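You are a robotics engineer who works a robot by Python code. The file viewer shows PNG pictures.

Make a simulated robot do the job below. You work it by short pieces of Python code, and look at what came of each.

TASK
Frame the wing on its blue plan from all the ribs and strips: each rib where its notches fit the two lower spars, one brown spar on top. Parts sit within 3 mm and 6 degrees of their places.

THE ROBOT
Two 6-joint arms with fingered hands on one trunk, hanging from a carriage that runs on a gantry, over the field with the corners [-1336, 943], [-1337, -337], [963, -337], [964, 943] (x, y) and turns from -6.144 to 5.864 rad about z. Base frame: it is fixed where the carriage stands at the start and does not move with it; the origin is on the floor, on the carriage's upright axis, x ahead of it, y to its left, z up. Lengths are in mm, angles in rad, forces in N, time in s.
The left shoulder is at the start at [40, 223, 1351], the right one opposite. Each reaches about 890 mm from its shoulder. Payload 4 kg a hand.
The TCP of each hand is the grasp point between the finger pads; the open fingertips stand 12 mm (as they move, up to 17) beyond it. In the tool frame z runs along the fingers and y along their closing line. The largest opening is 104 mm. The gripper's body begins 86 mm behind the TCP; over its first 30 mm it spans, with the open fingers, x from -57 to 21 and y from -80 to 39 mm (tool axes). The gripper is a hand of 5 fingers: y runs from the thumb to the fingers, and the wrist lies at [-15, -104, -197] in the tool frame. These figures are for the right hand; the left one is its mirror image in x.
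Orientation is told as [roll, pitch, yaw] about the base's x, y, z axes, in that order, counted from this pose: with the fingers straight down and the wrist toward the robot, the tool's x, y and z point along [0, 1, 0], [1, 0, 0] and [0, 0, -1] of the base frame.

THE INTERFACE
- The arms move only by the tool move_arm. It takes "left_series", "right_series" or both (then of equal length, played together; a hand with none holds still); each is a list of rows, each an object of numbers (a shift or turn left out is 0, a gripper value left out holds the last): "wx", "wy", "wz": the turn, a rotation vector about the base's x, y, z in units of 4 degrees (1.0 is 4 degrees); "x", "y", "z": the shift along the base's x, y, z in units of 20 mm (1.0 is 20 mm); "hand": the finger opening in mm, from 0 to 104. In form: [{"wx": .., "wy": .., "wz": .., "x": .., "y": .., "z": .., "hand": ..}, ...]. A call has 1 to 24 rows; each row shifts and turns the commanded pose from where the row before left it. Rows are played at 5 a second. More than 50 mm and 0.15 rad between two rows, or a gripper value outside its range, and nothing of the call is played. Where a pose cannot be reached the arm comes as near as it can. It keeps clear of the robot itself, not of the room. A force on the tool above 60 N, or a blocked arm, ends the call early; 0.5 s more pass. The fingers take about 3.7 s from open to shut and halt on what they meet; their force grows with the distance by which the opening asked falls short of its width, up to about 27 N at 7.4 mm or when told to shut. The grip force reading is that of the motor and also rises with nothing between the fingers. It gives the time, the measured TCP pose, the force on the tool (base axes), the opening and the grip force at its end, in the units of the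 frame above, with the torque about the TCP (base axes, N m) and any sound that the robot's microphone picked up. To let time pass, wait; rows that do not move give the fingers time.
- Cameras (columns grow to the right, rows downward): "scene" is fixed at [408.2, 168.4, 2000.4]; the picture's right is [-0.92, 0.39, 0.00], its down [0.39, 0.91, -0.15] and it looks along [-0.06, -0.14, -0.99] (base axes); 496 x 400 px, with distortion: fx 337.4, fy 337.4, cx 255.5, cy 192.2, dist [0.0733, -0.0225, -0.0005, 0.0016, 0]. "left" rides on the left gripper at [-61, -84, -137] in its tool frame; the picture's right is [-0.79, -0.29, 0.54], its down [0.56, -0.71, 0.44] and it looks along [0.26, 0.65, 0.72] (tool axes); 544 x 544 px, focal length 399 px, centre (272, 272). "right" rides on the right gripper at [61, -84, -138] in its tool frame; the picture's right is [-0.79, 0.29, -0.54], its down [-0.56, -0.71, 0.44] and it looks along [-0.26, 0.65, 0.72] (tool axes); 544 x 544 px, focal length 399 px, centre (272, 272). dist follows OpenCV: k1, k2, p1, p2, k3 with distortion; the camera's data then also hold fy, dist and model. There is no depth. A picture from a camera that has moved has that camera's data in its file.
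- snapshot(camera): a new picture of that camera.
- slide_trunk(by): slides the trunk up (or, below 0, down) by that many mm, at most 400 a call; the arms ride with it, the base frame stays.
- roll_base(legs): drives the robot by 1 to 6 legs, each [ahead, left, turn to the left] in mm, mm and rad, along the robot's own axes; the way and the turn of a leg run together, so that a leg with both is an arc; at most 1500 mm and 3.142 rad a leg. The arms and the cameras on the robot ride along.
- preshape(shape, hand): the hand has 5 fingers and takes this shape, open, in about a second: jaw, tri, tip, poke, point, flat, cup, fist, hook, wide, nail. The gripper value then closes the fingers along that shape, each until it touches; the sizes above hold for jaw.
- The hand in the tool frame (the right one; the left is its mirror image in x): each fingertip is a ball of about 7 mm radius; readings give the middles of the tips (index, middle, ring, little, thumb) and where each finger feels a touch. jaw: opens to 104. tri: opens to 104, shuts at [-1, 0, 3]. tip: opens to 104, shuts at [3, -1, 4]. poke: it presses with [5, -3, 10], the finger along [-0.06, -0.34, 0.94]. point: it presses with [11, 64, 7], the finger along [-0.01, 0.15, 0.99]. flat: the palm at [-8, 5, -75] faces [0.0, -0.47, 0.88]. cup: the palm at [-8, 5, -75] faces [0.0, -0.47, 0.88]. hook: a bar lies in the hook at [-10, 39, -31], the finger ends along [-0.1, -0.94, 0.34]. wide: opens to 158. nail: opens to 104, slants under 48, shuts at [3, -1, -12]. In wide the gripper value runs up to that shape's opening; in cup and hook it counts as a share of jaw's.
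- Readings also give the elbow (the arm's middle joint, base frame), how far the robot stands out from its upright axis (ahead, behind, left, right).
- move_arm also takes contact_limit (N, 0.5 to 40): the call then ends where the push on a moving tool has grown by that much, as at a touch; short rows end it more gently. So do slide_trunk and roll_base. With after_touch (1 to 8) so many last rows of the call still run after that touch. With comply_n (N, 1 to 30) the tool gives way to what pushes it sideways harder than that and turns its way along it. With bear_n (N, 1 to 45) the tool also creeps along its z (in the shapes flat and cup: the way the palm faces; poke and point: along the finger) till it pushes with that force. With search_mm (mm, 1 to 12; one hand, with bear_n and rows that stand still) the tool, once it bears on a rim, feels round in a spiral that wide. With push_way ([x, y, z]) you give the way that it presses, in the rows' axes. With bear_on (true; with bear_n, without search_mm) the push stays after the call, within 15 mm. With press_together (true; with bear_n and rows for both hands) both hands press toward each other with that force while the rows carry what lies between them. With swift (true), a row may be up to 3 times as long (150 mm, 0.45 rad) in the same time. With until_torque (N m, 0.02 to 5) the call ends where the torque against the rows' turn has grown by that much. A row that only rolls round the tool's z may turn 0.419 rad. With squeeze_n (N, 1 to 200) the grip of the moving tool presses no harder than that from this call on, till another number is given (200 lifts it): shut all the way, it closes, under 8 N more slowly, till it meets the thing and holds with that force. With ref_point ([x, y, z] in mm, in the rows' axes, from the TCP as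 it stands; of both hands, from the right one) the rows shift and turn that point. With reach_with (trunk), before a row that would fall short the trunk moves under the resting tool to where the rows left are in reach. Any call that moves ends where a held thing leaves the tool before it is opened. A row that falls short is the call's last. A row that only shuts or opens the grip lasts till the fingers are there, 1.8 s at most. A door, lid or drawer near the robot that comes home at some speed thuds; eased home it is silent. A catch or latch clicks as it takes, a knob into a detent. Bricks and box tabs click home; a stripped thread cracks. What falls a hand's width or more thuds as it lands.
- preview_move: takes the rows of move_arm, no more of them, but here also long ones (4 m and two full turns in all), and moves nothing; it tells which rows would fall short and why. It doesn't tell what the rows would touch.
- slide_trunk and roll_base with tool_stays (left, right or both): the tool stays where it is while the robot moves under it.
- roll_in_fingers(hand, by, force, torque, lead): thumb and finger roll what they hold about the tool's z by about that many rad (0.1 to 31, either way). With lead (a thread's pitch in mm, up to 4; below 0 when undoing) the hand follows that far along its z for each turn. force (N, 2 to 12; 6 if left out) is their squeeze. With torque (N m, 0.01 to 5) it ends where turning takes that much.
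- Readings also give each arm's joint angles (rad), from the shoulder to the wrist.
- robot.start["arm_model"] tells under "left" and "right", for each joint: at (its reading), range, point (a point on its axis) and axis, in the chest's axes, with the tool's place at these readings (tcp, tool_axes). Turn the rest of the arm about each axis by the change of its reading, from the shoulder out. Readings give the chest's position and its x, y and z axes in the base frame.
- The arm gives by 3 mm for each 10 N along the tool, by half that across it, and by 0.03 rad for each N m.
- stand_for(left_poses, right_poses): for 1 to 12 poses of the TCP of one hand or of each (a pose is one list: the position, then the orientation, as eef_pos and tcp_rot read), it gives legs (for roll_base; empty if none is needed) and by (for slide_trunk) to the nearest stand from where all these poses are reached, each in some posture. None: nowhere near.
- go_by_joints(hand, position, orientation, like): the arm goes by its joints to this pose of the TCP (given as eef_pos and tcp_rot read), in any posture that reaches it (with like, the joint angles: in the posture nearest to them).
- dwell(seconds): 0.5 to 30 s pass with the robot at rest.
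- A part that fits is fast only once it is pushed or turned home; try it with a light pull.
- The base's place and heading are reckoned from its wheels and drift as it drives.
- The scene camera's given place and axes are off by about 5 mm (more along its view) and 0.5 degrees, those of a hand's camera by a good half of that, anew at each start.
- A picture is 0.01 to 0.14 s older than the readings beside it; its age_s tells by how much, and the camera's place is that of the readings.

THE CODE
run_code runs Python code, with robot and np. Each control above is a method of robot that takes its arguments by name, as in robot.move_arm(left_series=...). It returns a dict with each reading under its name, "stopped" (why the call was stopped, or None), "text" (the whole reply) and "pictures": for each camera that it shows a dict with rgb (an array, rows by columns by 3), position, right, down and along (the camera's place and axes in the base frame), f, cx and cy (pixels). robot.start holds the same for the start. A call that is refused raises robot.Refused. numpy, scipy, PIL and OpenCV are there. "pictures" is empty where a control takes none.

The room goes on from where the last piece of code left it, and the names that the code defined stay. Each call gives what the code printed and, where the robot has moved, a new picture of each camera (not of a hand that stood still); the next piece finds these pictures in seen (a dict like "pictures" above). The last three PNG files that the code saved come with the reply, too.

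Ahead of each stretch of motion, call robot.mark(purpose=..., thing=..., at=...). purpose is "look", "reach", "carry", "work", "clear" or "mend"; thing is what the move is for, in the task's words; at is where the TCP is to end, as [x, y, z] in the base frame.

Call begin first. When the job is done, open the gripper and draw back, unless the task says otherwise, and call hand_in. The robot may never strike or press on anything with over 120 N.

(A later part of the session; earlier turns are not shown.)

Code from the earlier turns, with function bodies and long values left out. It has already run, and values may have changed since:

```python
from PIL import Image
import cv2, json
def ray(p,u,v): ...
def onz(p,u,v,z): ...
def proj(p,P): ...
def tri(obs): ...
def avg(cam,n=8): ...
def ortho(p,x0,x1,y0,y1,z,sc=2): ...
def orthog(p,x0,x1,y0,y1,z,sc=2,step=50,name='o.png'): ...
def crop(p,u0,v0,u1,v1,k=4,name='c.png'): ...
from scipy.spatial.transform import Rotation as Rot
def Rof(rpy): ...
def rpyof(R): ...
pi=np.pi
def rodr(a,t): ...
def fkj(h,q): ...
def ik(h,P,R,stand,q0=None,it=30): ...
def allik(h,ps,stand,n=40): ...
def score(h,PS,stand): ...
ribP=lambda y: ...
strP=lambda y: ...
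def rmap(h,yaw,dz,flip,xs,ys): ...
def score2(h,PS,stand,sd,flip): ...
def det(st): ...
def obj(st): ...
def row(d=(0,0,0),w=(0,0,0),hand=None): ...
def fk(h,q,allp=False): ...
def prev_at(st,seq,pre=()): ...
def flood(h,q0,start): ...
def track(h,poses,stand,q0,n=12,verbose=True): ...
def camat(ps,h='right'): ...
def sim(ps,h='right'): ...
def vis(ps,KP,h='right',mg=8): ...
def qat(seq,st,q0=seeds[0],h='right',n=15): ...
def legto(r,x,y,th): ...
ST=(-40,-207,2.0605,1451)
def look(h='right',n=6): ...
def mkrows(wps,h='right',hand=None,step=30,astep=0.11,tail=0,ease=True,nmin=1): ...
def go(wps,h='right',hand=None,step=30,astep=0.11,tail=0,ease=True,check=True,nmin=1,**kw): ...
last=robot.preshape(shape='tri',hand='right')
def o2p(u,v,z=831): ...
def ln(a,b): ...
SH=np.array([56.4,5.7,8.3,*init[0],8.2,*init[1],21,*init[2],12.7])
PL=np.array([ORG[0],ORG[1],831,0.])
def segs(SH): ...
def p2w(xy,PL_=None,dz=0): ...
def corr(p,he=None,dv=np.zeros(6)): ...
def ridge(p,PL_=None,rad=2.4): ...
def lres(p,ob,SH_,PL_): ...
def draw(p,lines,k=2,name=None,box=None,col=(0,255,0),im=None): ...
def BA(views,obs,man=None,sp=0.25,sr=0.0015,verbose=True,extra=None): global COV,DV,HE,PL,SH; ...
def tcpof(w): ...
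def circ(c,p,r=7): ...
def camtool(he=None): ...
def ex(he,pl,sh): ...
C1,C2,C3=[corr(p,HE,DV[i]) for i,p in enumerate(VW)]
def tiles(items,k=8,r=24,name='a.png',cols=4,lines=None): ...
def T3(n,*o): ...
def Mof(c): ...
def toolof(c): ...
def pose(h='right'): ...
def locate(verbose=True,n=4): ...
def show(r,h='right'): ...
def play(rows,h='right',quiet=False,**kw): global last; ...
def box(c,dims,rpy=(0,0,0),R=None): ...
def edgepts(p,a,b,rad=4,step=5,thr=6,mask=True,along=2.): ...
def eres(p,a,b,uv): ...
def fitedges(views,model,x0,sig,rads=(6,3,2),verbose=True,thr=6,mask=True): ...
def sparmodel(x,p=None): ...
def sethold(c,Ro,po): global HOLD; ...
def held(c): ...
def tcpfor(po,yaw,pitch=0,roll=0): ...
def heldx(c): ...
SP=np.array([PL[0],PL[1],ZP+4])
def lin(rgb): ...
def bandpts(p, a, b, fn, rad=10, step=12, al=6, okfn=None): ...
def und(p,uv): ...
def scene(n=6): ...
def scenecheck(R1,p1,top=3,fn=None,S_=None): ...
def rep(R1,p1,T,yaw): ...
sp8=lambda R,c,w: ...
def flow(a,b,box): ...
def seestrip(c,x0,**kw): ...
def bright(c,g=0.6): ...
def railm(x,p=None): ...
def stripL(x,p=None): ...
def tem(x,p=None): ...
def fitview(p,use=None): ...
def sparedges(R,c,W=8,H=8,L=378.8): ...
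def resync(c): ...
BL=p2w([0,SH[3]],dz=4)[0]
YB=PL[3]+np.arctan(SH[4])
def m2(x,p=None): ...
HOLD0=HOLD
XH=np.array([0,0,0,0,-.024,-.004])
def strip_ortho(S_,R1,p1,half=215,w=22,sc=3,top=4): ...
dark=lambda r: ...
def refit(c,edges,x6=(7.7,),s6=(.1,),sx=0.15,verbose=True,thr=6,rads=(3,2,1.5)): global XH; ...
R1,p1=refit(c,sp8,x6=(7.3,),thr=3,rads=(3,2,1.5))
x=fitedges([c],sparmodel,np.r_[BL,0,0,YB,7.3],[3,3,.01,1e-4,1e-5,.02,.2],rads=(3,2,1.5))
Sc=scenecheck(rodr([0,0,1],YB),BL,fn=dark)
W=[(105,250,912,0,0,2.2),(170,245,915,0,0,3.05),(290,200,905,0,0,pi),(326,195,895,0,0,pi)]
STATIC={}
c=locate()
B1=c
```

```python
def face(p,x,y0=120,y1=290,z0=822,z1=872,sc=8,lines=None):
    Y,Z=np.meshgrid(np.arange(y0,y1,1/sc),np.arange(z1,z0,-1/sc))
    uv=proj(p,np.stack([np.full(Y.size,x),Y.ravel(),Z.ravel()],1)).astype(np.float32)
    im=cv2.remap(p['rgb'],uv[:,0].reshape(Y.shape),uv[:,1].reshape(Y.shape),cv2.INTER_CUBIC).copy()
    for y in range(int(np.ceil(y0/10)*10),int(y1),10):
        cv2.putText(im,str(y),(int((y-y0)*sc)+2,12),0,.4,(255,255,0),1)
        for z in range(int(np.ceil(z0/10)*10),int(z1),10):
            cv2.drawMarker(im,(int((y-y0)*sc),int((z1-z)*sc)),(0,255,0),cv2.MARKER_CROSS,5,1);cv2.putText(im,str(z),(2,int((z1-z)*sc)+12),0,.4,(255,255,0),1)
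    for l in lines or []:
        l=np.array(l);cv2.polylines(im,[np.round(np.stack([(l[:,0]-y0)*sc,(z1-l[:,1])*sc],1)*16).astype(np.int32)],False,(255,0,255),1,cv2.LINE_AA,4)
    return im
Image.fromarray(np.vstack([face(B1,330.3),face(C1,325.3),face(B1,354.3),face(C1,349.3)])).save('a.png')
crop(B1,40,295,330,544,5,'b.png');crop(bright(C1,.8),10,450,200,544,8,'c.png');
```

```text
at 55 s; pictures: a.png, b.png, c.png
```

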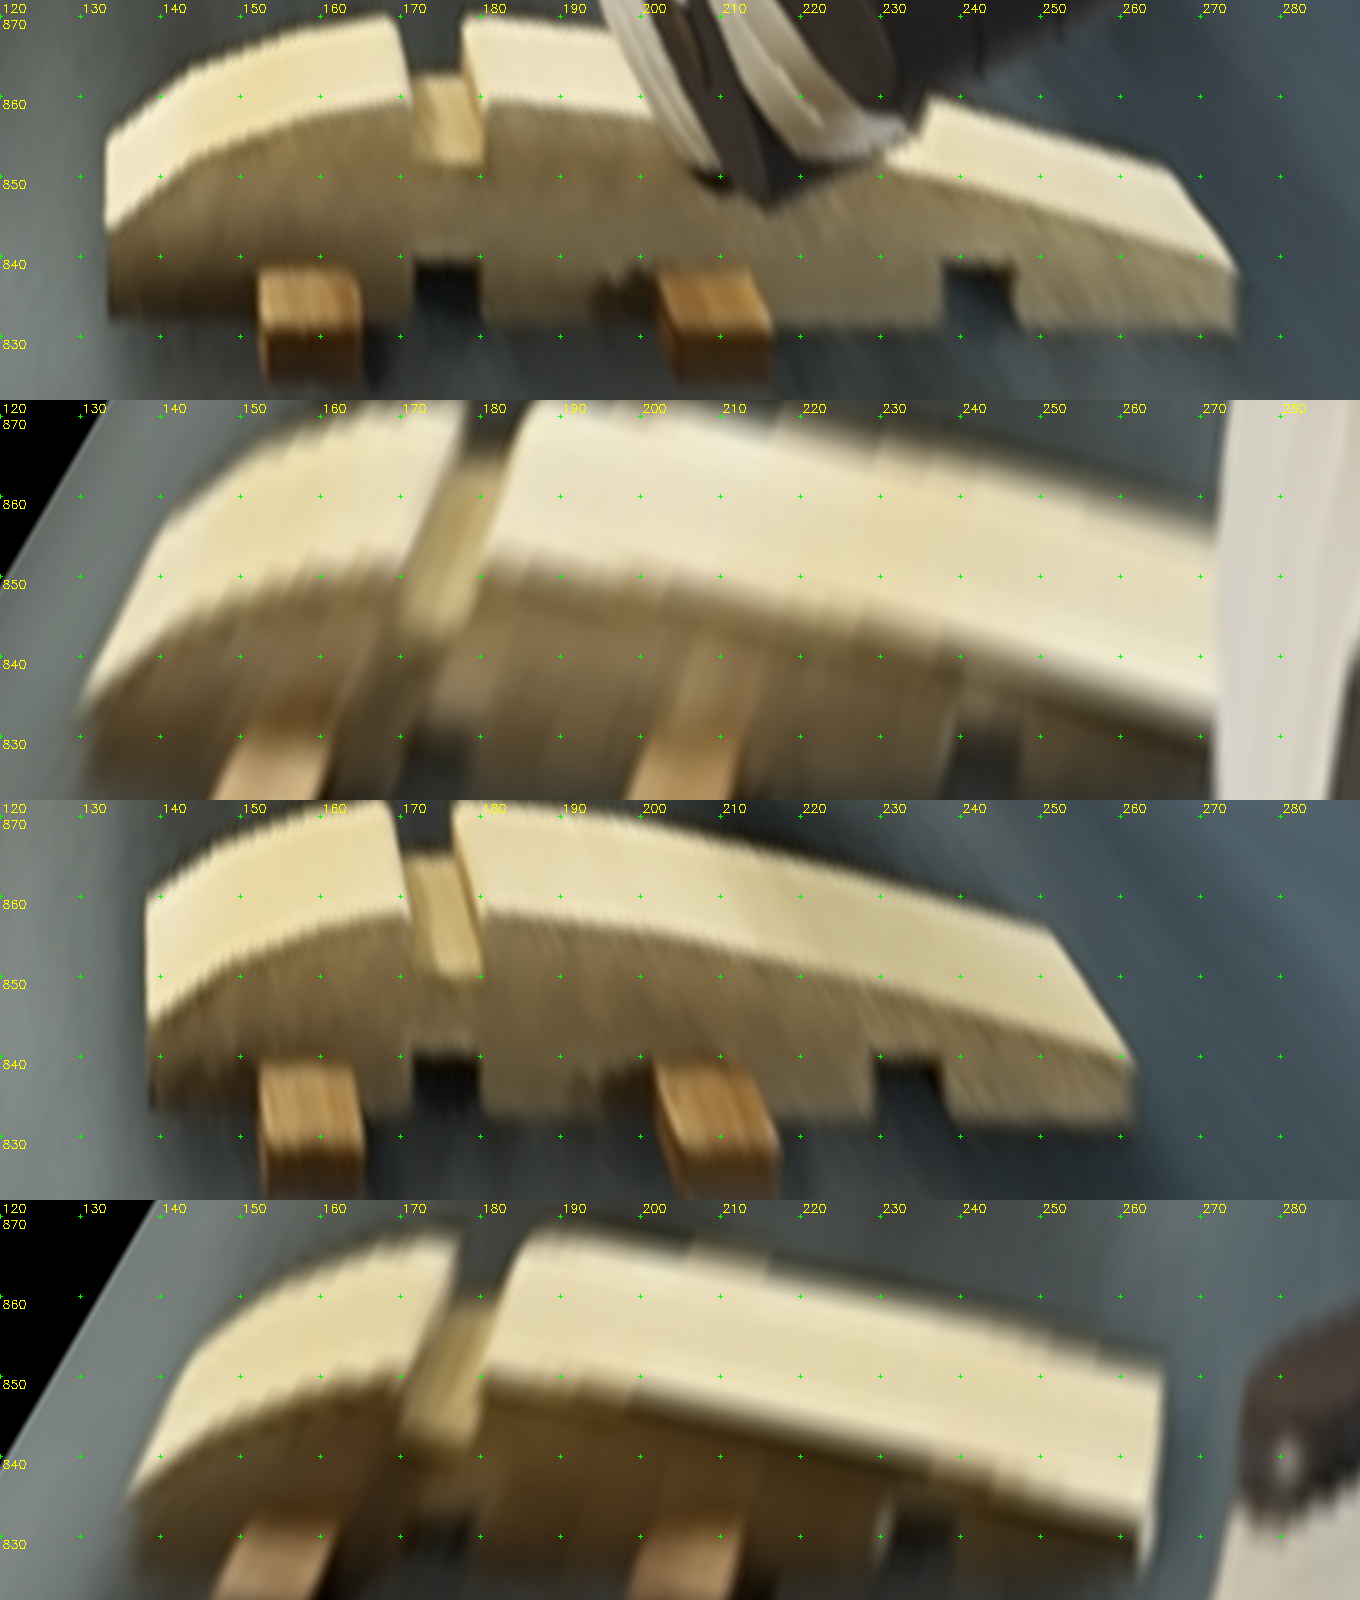

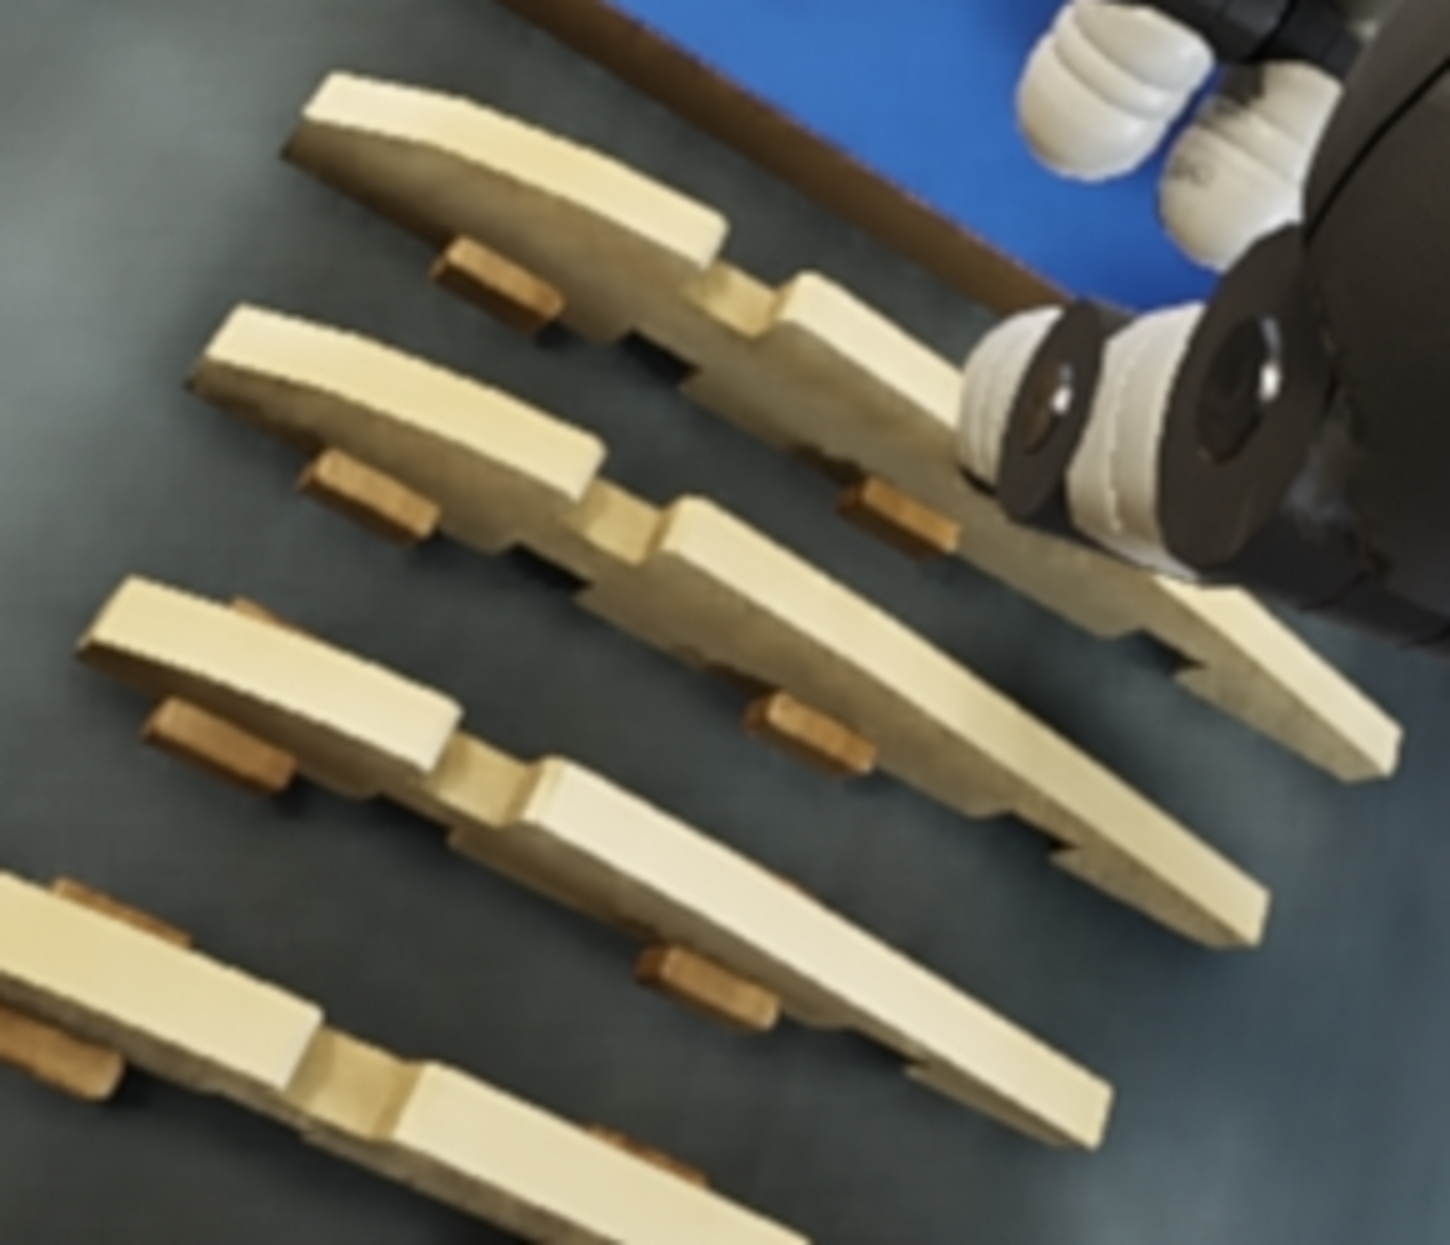

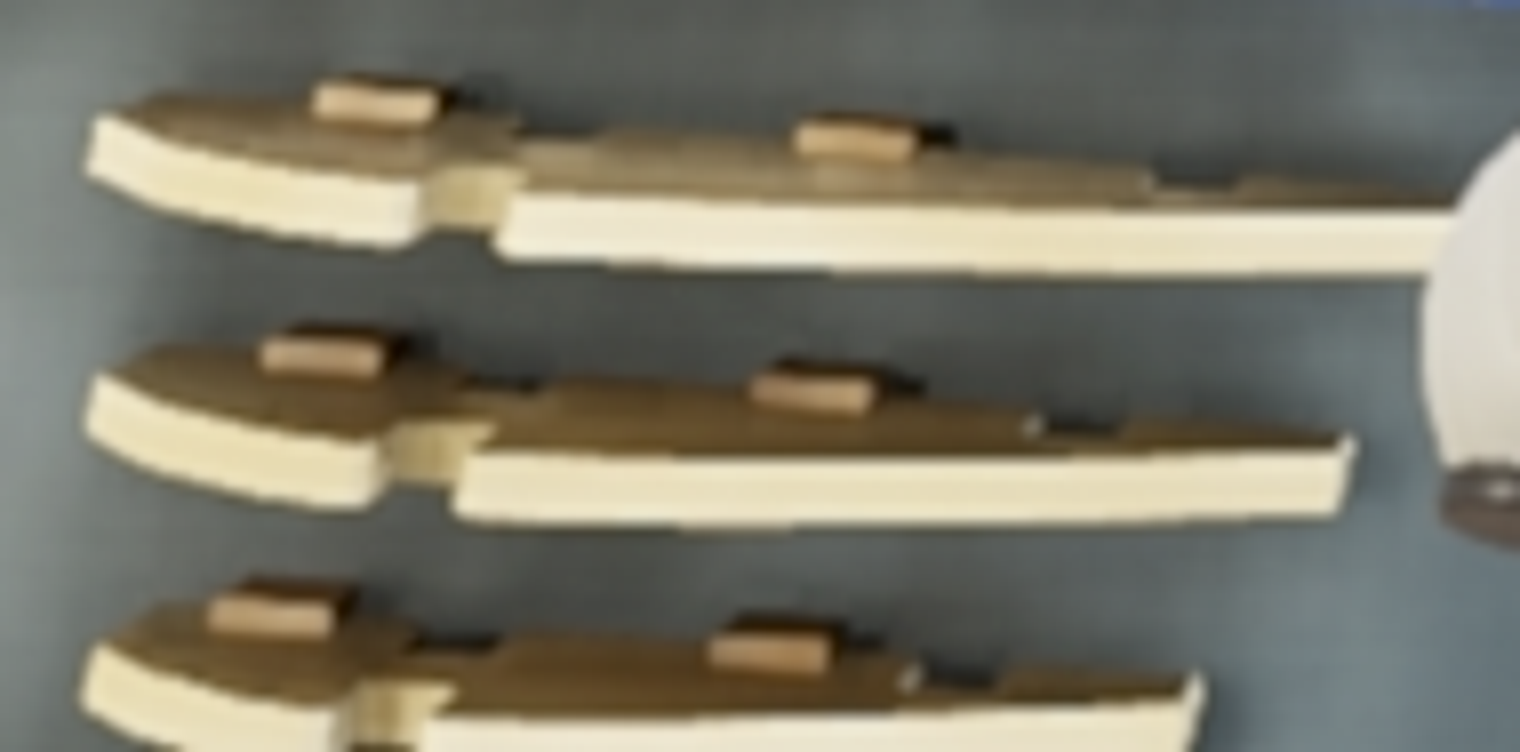

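```python
for n,a,b in [('A nose-',(106.1,308.7),(21.75,463.6)),('A nose+',(99.7,317.9),(20.1,471.4)),('A notch-',(201.5,348.7),(73.5,473.5)),('A notch+',(195.1,358.5),(71.6,482)),
 ('B nose-',(87.5,355.3),(21.75,496)),('B nose+',(80.3,365.9),(20.1,503.75)),('B tail-',(293.5,473.9),(178.6,505.25)),('B tail+',(291.5,483.7),(176.75,513.5)),
 ('C nose-',(65.9,409.3),(21.4,529.9)),('C nose+',(57.5,421.7),(19.5,537.6)),('C tail-',(262.3,512.9),(159.6,536.1))]:T3(n,(B1,*a),(C1,*b))
Image.fromarray(np.vstack([face(bright(B1,.8),329.2),face(bright(B1,.8),353.2),face(bright(B1,.8),377.2)])).save('a.png')
print([round(float(np.median(lres(B1,B1['ob'][B1['ob'][:,0]==i],SH,PL))),2) for i in range(22) if (B1['ob'][:,0]==i).any()])
```

```text
A nose- [323.67 132.96 840.95] [0.07 0.07]
A nose+ [329.53 133.09 841.16] [0.05 0.05]
A notch- [323.78 181.44 857.  ] [0.19 0.19]
A notch+ [329.93 180.93 856.63] [0.39 0.39]
B nose- [347.66 138.4  840.69] [0.05 0.05]
B nose+ [353.32 138.47 840.8 ] [0.05 0.05]
B tail- [347.63 264.54 835.29] [0.14 0.14]
B tail+ [353.27 263.95 836.76] [0.05 0.05]
C nose- [371.7  143.83 841.01] [0.04 0.04]
C nose+ [377.19 143.73 841.08] [0.04 0.04]
C tail- [371.63 252.28 834.82] [0.17 0.17]
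[-0.01, -0.01, 0.01, 0.0, 0.03, -0.02, -0.01, 0.05, 0.04, -0.08, 0.02, -0.02]
at 55 s; pictures: a.png
```

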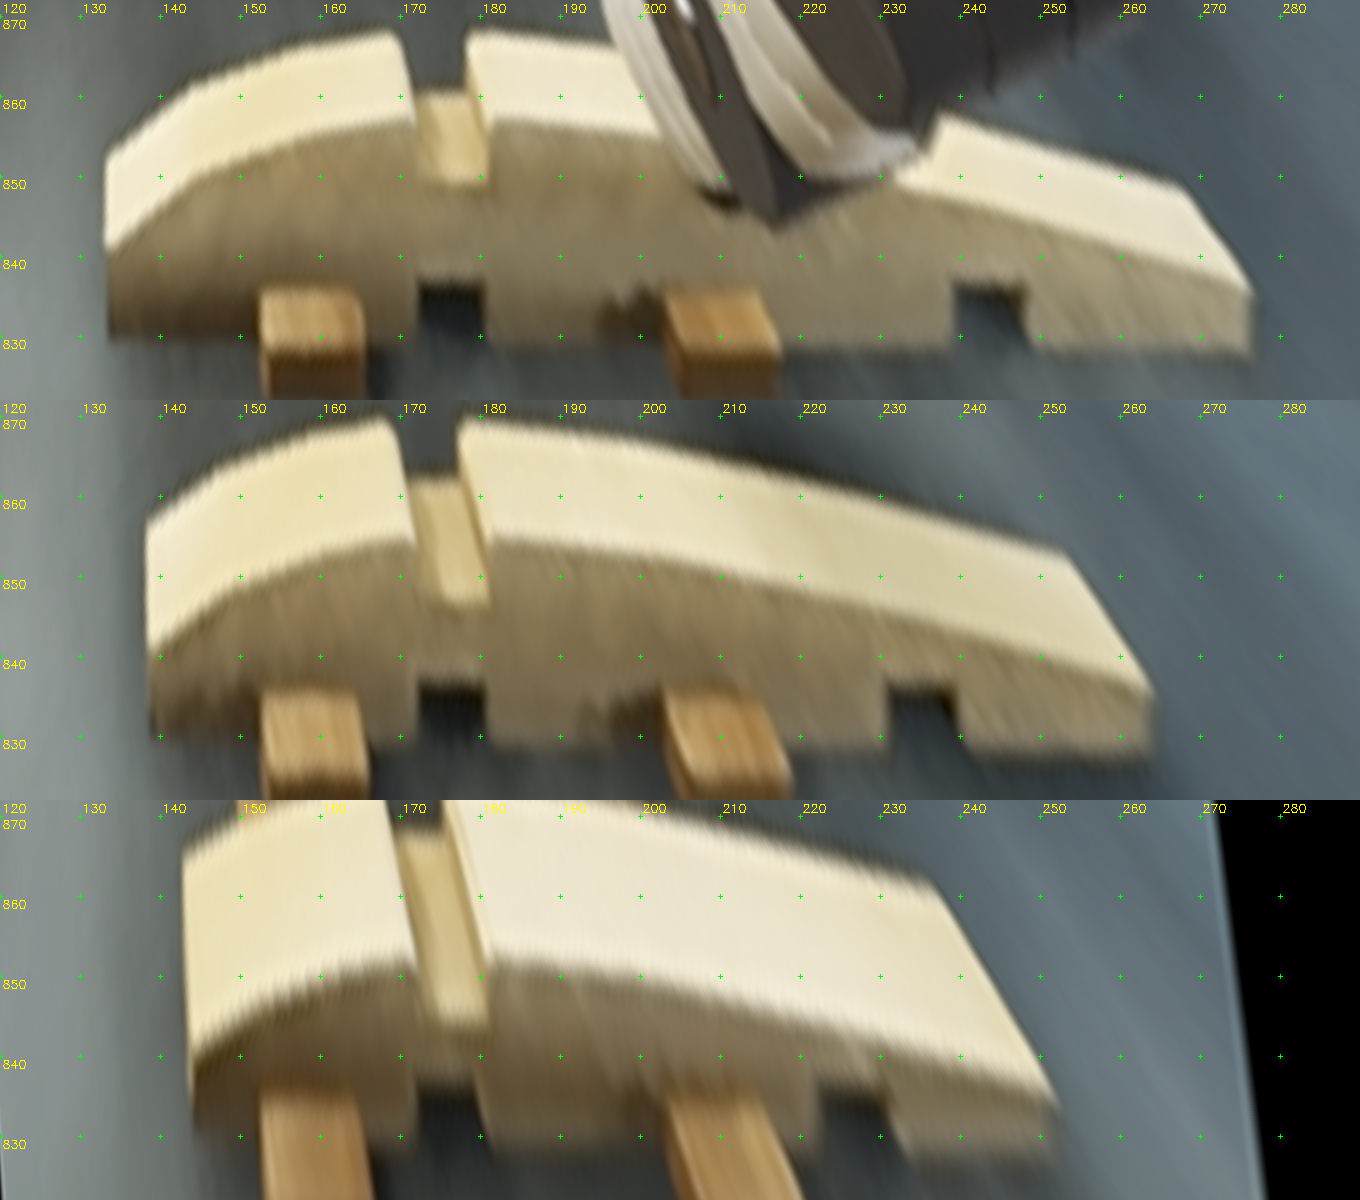

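```python
def ribdim(k):return -(40.7-2.70*k),93.9-6.17*k,27.05-1.25*k,SH[3]+SH[4]*55*k
def ribtop(k,y):
    n,t,H,b=ribdim(k)
    return 12+(H-12)*np.interp(y/n,[0,.12,.42,.74,1],[1,.995,.845,.545,0]) if y<0 else 6.5+(H-6.5)*(1-(y/t)**1.65)
def ribedges(R,c,k,T=5.6,dn=0,dt=0):
    # origin: bottom of the rib, under the middle of the main notch
    n,t,H,b=ribdim(k);h=T/2;E=[]
    ys=[[n,.74*n,.42*n,-5.5],[5.5,.22*t,.4*t,.6*t,.8*t,t]]
    for xx in(h,-h):
        for Y in ys:
            for a,bb in zip(Y[:-1],Y[1:]):E.append(((xx,a,ribtop(k,a)),(xx,bb,ribtop(k,bb))))
    E+=[((h,n,0),(h,-25,0)),((h,5,0),(h,18,0)),((h,b+5,0),(h,t,0))]
    E+=[((h,n+dn,0),(h,n+dn,12)),((h,n+dn,12),(-h,n+dn,12)),((h,t+dt,0),(h,t+dt,6.5)),((h,t+dt,6.5),(-h,t+dt,6.5))]
    E+=[((h,-4.5,H-.6),(-h,-4.5,H-.6)),((h,5.0,H),(-h,5.0,H))]
    return [np.array(e,float)@R.T+c for e in E]
def ribline(R,c,k,xx=2.8):
    n,t,H,b=ribdim(k)
    P=[(y,ribtop(k,y)) for y in np.linspace(n,-4.5,9)]+[(-4.5,H-8),(4.5,H-8)]+[(y,ribtop(k,y)) for y in np.linspace(4.5,t,9)]+[(t,0),(b+4.5,0),(b+4.5,8.3),(b-4.5,8.3),(b-4.5,0),(4.5,0),(4.5,8.3),(-4.5,8.3),(-4.5,0),(n,0),(n,12)]
    return [np.array([(xx,y,z) for y,z in P])@R.T+c]
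ZM=829.0
RACK=dict(zip([-1,1,3,-3,0,2,-2],326.55+24*np.arange(7)))
def seerib(c,k,x0=None,sig=None,rads=(4,3,2),verbose=True):
    x0=[RACK[k],176.3,ZM,0,0,0,5.6,0,0] if x0 is None else x0
    m=lambda x,p:ribedges(Rot.from_euler('xyz',x[3:6]).as_matrix(),x[:3],k,*x[6:])
    x=fitedges([c],m,x0,sig or [2,2,.01,1e-4,.02,.02,.2,.5,.5],rads=rads,verbose=False)
    e=np.concatenate([eres(c,a,b,edgepts(c,a,b,2)) for a,b in m(x,c)])
    if verbose:print('  rib',k,x[:3],x[3:6]*1e3,x[6:],'n',len(e),'med %.2f'%np.median(np.abs(e)))
    return x
Ls=[]
for k in (-1,1,3,-3):
    x=seerib(B1,k);R_=Rot.from_euler('xyz',x[3:6]).as_matrix();Ls+=ribedges(R_,x[:3],k,*x[6:])+ribline(R_,x[:3],k)
draw(B1,Ls,5,'a.png',(40,295,330,544));
```

```text
rib -1 [326.4  176.65 829.  ] [ 0.   -3.61  0.19] [ 5.53 -0.09  0.08] n 48 med 0.15
  rib 1 [350.51 176.61 829.  ] [ 0.   -4.    0.01] [ 5.49 -0.1  -0.01] n 73 med 0.14
  rib 3 [374.51 176.55 829.  ] [ 0.   -1.01 -0.77] [ 5.47 -0.19 -0.1 ] n 68 med 0.17
  rib -3 [398.41 176.41 829.  ] [ 0.    3.44 -1.89] [5.37 0.   0.  ] n 27 med 0.05
at 55 s; pictures: a.png
```

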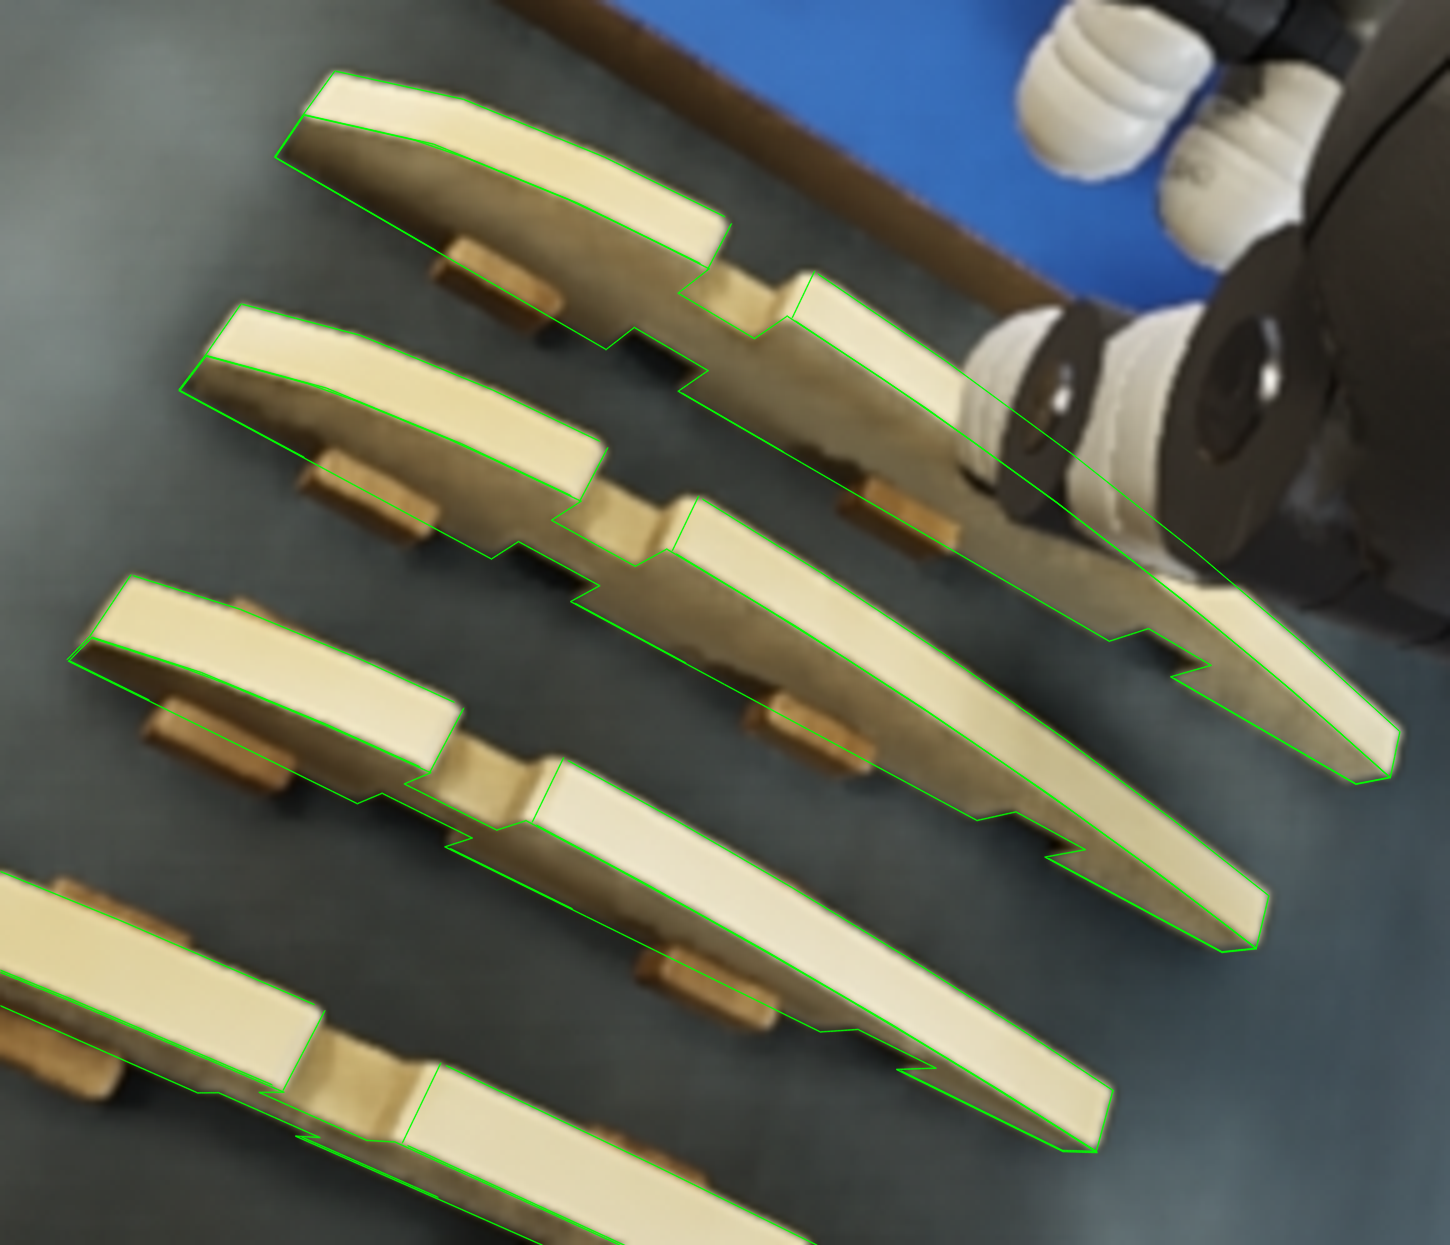

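```python
k=-1;OR=(0,0.0,pi)
go((323.5,192.5,872,*OR),step=10,tail=1)
c=locate();x=seerib(c,k)
go([(x[0]-2.9,192.5,866,*OR),(x[0]-2.9,192.5,855.2,*OR)],step=4.5,ease=False,tail=1,contact_limit=5)
c=locate();x=seerib(c,k);seerib(c,1);print(last['right_fingertips'])
draw(c,ribline(np.eye(3),x[:3],k),3,'a.png',(60,220,440,544));
```

```text
t 55.7 stop None P [322.2, 192.8, 872.5] [0.002, -0.001, -3.139] F [0.1, 0.7, -0.2] T [0.0, -0.01, -0.03] open 13.7 grip 0.0
view 27 n 221 dv [-1.07 -0.02 -0.23] [-0.95  1.34  0.75] TCP [324.59 192.19 873.09] [0.0024, -0.0016, -3.1394] cmd- [-1.71  0.44 -0.92] [-0.5   2.09  2.24]
  rib -1 [326.36 176.61 829.  ] [ 0.   -2.94  2.84] [ 5.53 -0.06  0.34] n 38 med 0.16
t 56.9 stop None P [321.4, 192.0, 854.9] [0.002, -0.003, -3.141] F [0.8, 0.1, 0.4] T [-0.04, -0.02, 0.01] open 13.7 grip 0.2
view 28 n 212 dv [-0.14 -0.97 -1.19] [1.37 1.02 0.74] TCP [323.11 191.27 854.9 ] [0.002, -0.0025, -3.1404] cmd- [-1.35  1.68 -0.62] [ 1.54 -0.43  1.09]
  rib -1 [326.23 176.49 829.  ] [0.   1.59 3.76] [5.56 0.09 0.6 ] n 38 med 0.22
  rib 1 [350.5  176.58 829.  ] [ 0.   -3.34  0.71] [ 5.45 -0.17  0.24] n 59 med 0.21
[[7.1, 13.9, 4.4], [-9.1, 14.2, 4.3], [-26.1, -6.9, -55.6], [-42.3, -10.4, -62.4], [0.1, -15.0, 3.8]]
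at 57 s; pictures: scene, right, a.png
```

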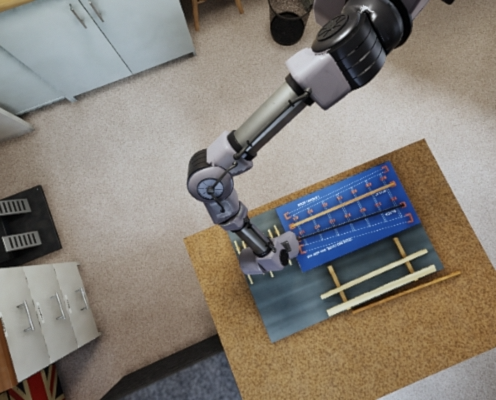

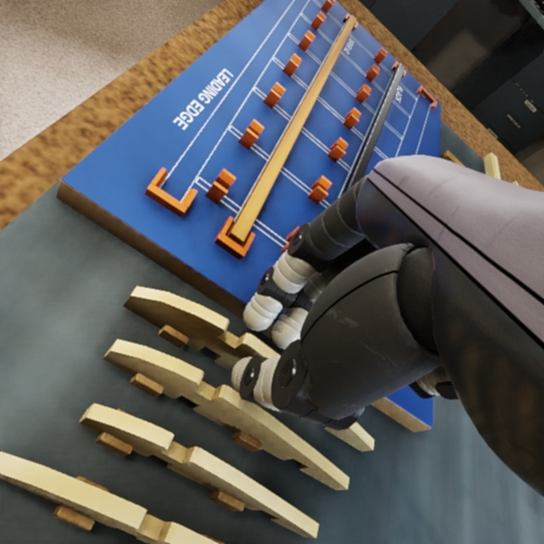

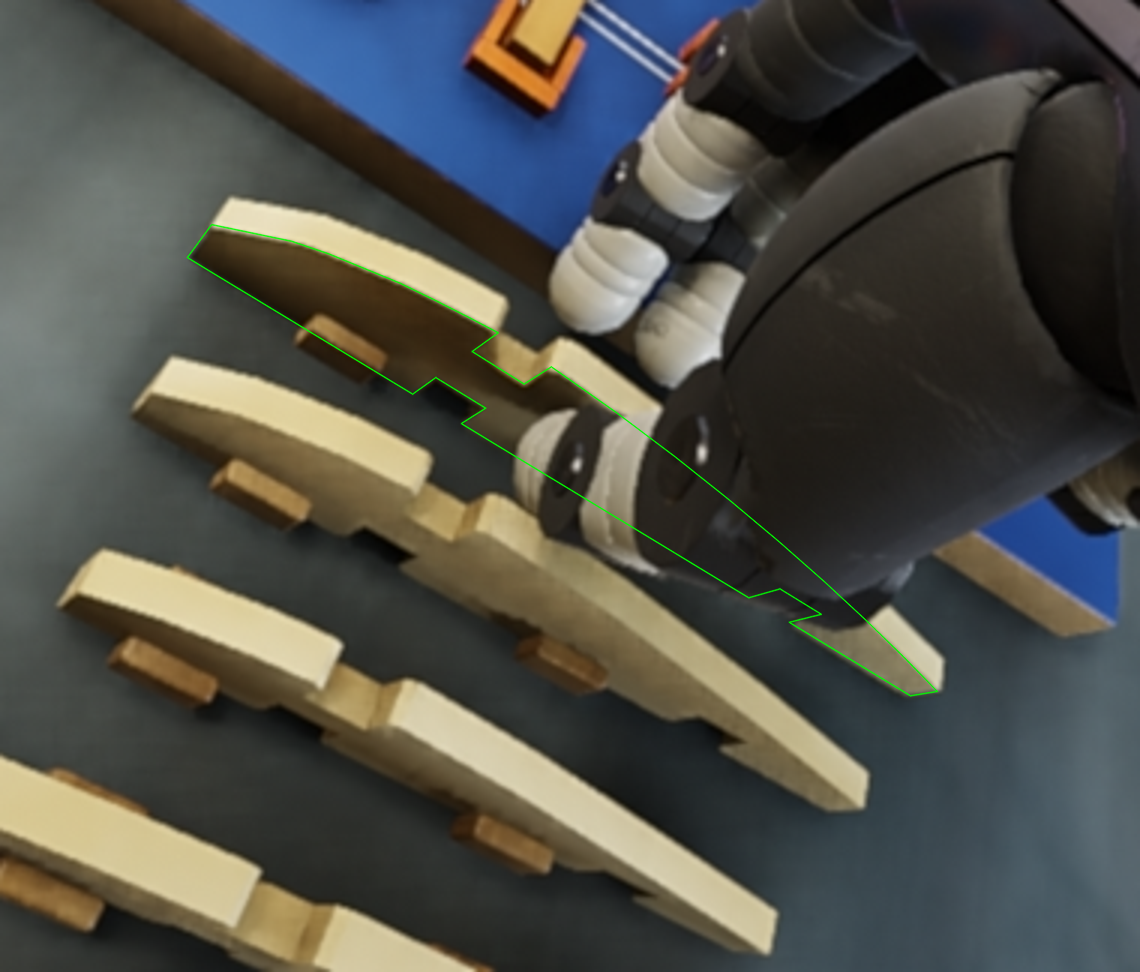

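```python
play([row((1.6,0.3,0),hand=0),row((1.6,0,0),hand=0),row(hand=0),row(hand=0)],squeeze_n=10);print(last['right_fingertips'])
c=locate();x=seerib(c,k,x0=np.r_[x[:6],5.5,0,.3],sig=[2,2,.2,.002,.04,.04,.1,.2,.3]);G=c;XG=x
P,R=pose();robot.mark(purpose='carry',thing='rib',at=[PL[0]+55*k,PL[1]+15,869])
go([P+[0,0,32]],step=8,ease=False)
c=locate()
sethold(G,Rot.from_euler('xyz',x[3:6]).as_matrix(),x[:3]);print(HOLD[1])
x0=heldx(c);print('pred',x0[:3],x0[3:]*1e3)
x=seerib(c,k,x0=np.r_[x0,XG[6:]],sig=[.5,1,1,.03,.04,.04,.05,.05,.05]);R_=Rot.from_euler('xyz',x[3:6]).as_matrix()
draw(c,ribline(R_,x[:3],k),3,'a.png',(60,220,440,544));
```

```text
t 58.2 stop None P [325.8, 192.8, 854.7] [0.002, -0.001, -3.139] F [0.6, -0.8, -0.5] T [-0.02, -0.03, 0.0] open 1.7 grip 9.7
    ['left_mean force: [-0.03, 0.28, -0.4]', 'right_mean force: [-0.38, 0.0, 0.45]', 'right_touch: [[5.8, 3.2, 4.3], [-10.1, 2.5, 3.1], -, -, [-0.1, -1.6, 2.3]]']
[[6.2, 8.4, 3.9], [-10.6, 7.3, 2.8], [-26.4, -7.1, -59.2], [-41.8, -9.2, -64.9], [0.2, -7.7, 2.5]]
view 29 n 211 dv [ 0.08 -0.82 -0.7 ] [0.53 0.46 0.95] TCP [326.21 191.74 854.85] [0.0014, -0.0014, -3.1392] cmd- [-1.25  1.51 -0.57] [ 0.88  0.67 -0.13]
  rib -1 [325.91 176.58 829.13] [  1.26 -58.1   -6.87] [ 5.58 -0.16  0.58] n 33 med 0.12
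t 59.5 stop None P [324.5, 192.7, 886.6] [0.002, -0.001, -3.141] F [0.6, 0.6, -0.1] T [0.02, 0.02, -0.03] open 1.2 grip 9.7
    ['right_touch: [[5.9, 3.0, 3.6], [-10.3, 2.0, 2.1], -, -, [-0.3, -2.4, 3.2]]']
view 30 n 223 dv [-0.65  0.08 -0.49] [-1.55  0.68  0.11] TCP [326.13 192.16 886.14] [0.0012, -0.0019, -3.1405] cmd- [-1.17  1.09  0.14] [0.74 0.16 1.18]
[15.12  0.3  25.74]
pred [325.8  177.01 860.42] [  1.4  -57.59  -8.18]
  rib -1 [325.44 177.08 859.73] [ 16.31 -57.89 -24.74] [ 5.58 -0.15  0.58] n 36 med 0.10
at 59 s; pictures: scene, right, a.png
```

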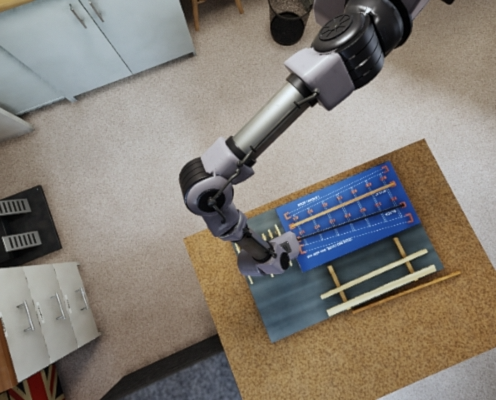

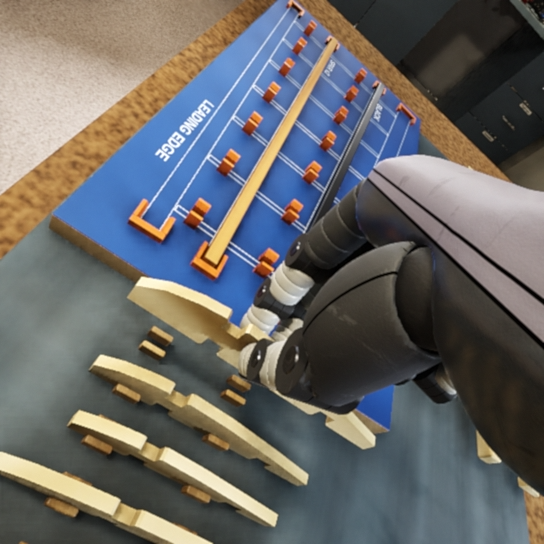

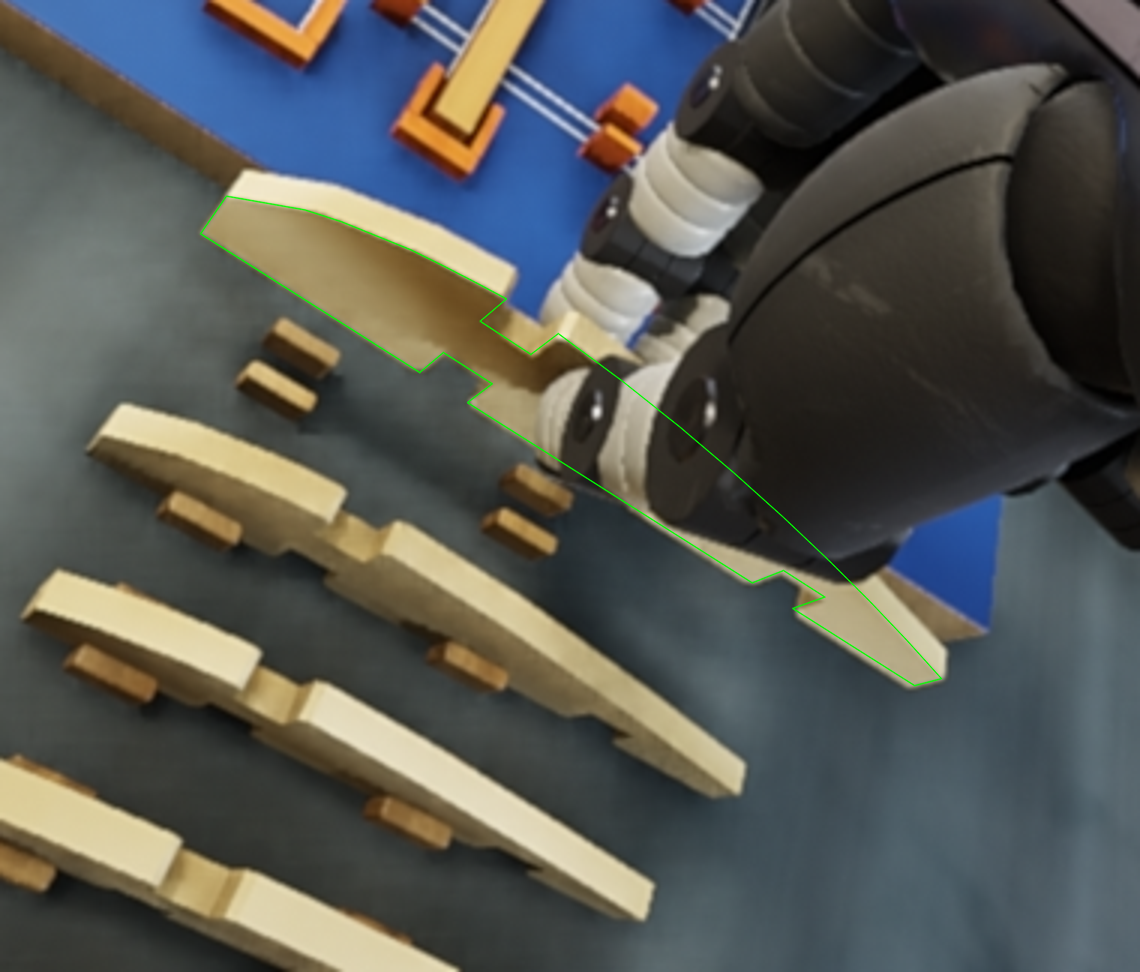

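```python
def refit_rib(c,k,rads=(3,2,1.5),verbose=True):
    global XH
    Ro,po=c['R']@HOLD0[0],c['P']+c['R']@HOLD0[1];g=c['P']+c['R']@[-1,0,3.5]
    def ps(x):
        D=Rot.from_rotvec(c['R']@x[3:6]).as_matrix();return D@Ro,g+c['R']@x[:3]+D@(po-g)
    m=lambda x,p:ribedges(*ps(x),k,*XG[6:])
    x=fitedges([c],m,np.r_[0,0,0,XH[3:6]],[.2,.2,.25,.015,.012,.015],rads=rads,verbose=False)
    R1,p1=ps(x);sethold(c,R1,p1);XH=x[:6]
    e=np.concatenate([eres(c,a,b,edgepts(c,a,b,2)) for a,b in m(x,c)])
    if verbose:print('  in-hand',x[:3],x[3:6]*1e3,'n',len(e),'med %.2f'%np.median(np.abs(e)))
    return R1,p1
def ribT(k):return p2w([55*k,0.15])[0]
def reprib(R1,p1,k):
    n,t,H,b=ribdim(k);T=ribT(k);Rz=rodr([0,0,1],PL[3])
    print('  off',p1-T,'rpy',Rot.from_matrix(Rz.T@R1).as_euler('xyz')*1e3,'| front clip',R1@[0,-27,0]+p1-T-Rz@[0,-27,0],'rear clip',R1@[0,39-2.7*k,0]+p1-T-Rz@[0,39-2.7*k,0],'black',R1@[0,b,0]+p1-T-Rz@[0,b,0])
HOLD0=HOLD;XH=np.r_[0,0,0,c['R'].T@[.015,0,-.016]]
R1,p1=refit_rib(c,k)
t=tcpfor(ribT(k)+[0,0,16],PL[3]);P,R=pose()
W=[np.r_[P+[-35,5,16],t[3:]],np.r_[t[:3]+[40,4,18],t[3:]],np.r_[t[:3]+[4,0,10],t[3:]],t]
print(track('right',[np.r_[P,rpyof(R)]]+W,ST,last['right_joint angles'],verbose=False))
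go(W,step=26,tail=2)
c=locate();R1,p1=refit_rib(c,k);reprib(R1,p1,k)
draw(c,ribline(R1,p1,k),3,'a.png',(60,220,440,544));
```

```text
in-hand [ 0.18 -0.06  0.13] [ -0.94 -10.87  13.39] n 34 med 0.10
[0.22 0.21 0.21 0.37 0.4 ]
t 62.7 stop None P [31.1, 175.7, 886.8] [0.011, -0.059, -3.12] F [-0.4, -0.2, -0.2] T [0.01, 0.0, -0.01] open 1.2 grip 9.7
    ['left_mean force: [-0.05, 0.31, -0.27]', 'right_mean force: [-0.1, -0.07, -0.51]', 'right_touch: [[5.9, 3.0, 4.1], [-9.5, 1.7, 2.3], -, -, [0.4, -1.8, 3.6]]']
view 31 n 187 dv [ 0.98 -0.53  0.22] [-0.28  3.05 -0.98] TCP [ 32.53 176.13 886.13] [0.0101, -0.06, -3.122] cmd- [-0.38  0.15 -1.38] [-1.27 -1.2   3.36]
  in-hand [ 0.33 -0.01  0.28] [  7.86 -16.26  23.43] n 37 med 0.10
  off [-0.88  0.95 17.25] rpy [  7.04  -7.35 -12.55] | front clip [-1.22  0.96 17.06] rear clip [-0.36  0.95 17.54] black [-0.04  0.95 17.72]
at 63 s; pictures: scene, right, a.png
```

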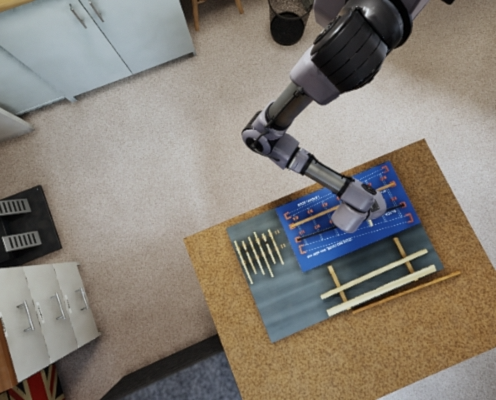

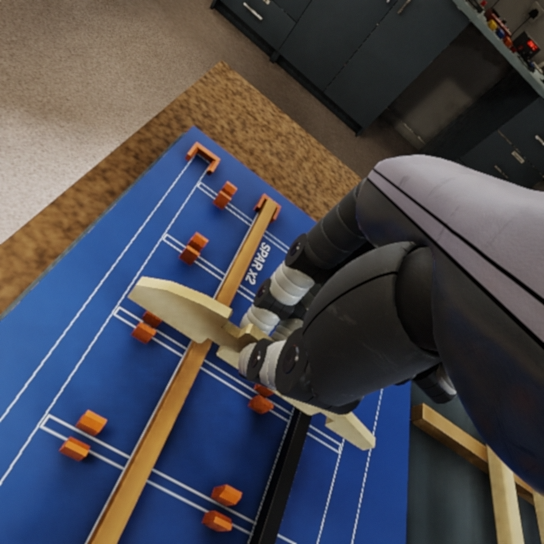

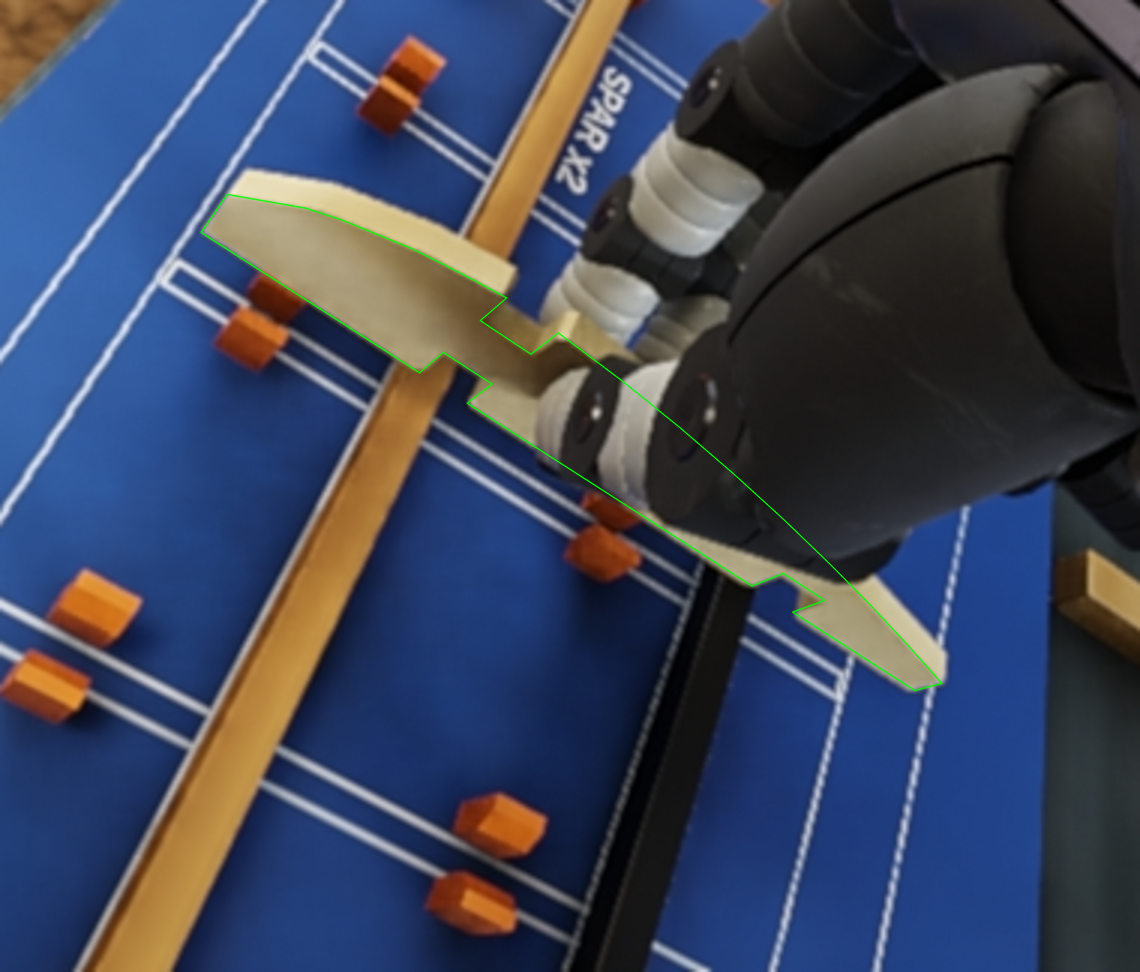

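```python
def spars(c):
    def m(x,p):
        E=[]
        for T,yaw,dy,w in((SP,PL[3],x[0],3.9),(BL,YB,x[1],3.65)):
            R=rodr([0,0,1],yaw);E+=[np.array(e)@R.T+T for e in(((-170,w+dy,w),(170,w+dy,w)),)]
        return E
    x=fitedges([c],m,[0,0],[1,1],rads=(2,1.5),verbose=False);print('  spars dy',x);return x
spars(c)
go([tcpfor(ribT(k)+[0,0,14],PL[3]),tcpfor(ribT(k)+[0,0,9.8],PL[3])],step=2.6,ease=False,tail=2)
c=locate();R1,p1=refit_rib(c,k);reprib(R1,p1,k);spars(c);
```

```text
spars dy [0.16 0.22]
t 63.7 stop None P [32.9, 177.2, 878.5] [0.019, -0.061, -3.109] F [-1.2, 0.4, 0.1] T [-0.01, 0.0, -0.03] open 1.2 grip 10.6
    ['left_mean force: [-0.1, -0.1, -0.2]', 'right_mean force: [0.25, -0.38, -0.15]', 'right_touch: [[6.3, 2.8, 3.5], [-10.2, 1.4, 3.4], -, -, [0.2, -2.5, 3.1]]']
view 32 n 166 dv [-0.71  0.   -0.95] [0.65 1.88 0.39] TCP [ 34.24 175.31 878.38] [0.0174, -0.0639, -3.1094] cmd- [-1.21  0.22 -1.19] [-0.79  2.54  2.79]
  in-hand [ 0.8  -0.17 -0.08] [ 21.43 -15.2   18.91] n 36 med 0.18
  off [ 1.5  -0.55  9.96] rpy [ -0.97 -17.27   5.31] | front clip [ 1.64 -0.55  9.99] rear clip [ 1.28 -0.55  9.92] black [ 1.14 -0.55  9.9 ]
  spars dy [0.13 0.18]
at 64 s; pictures: scene, right
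```

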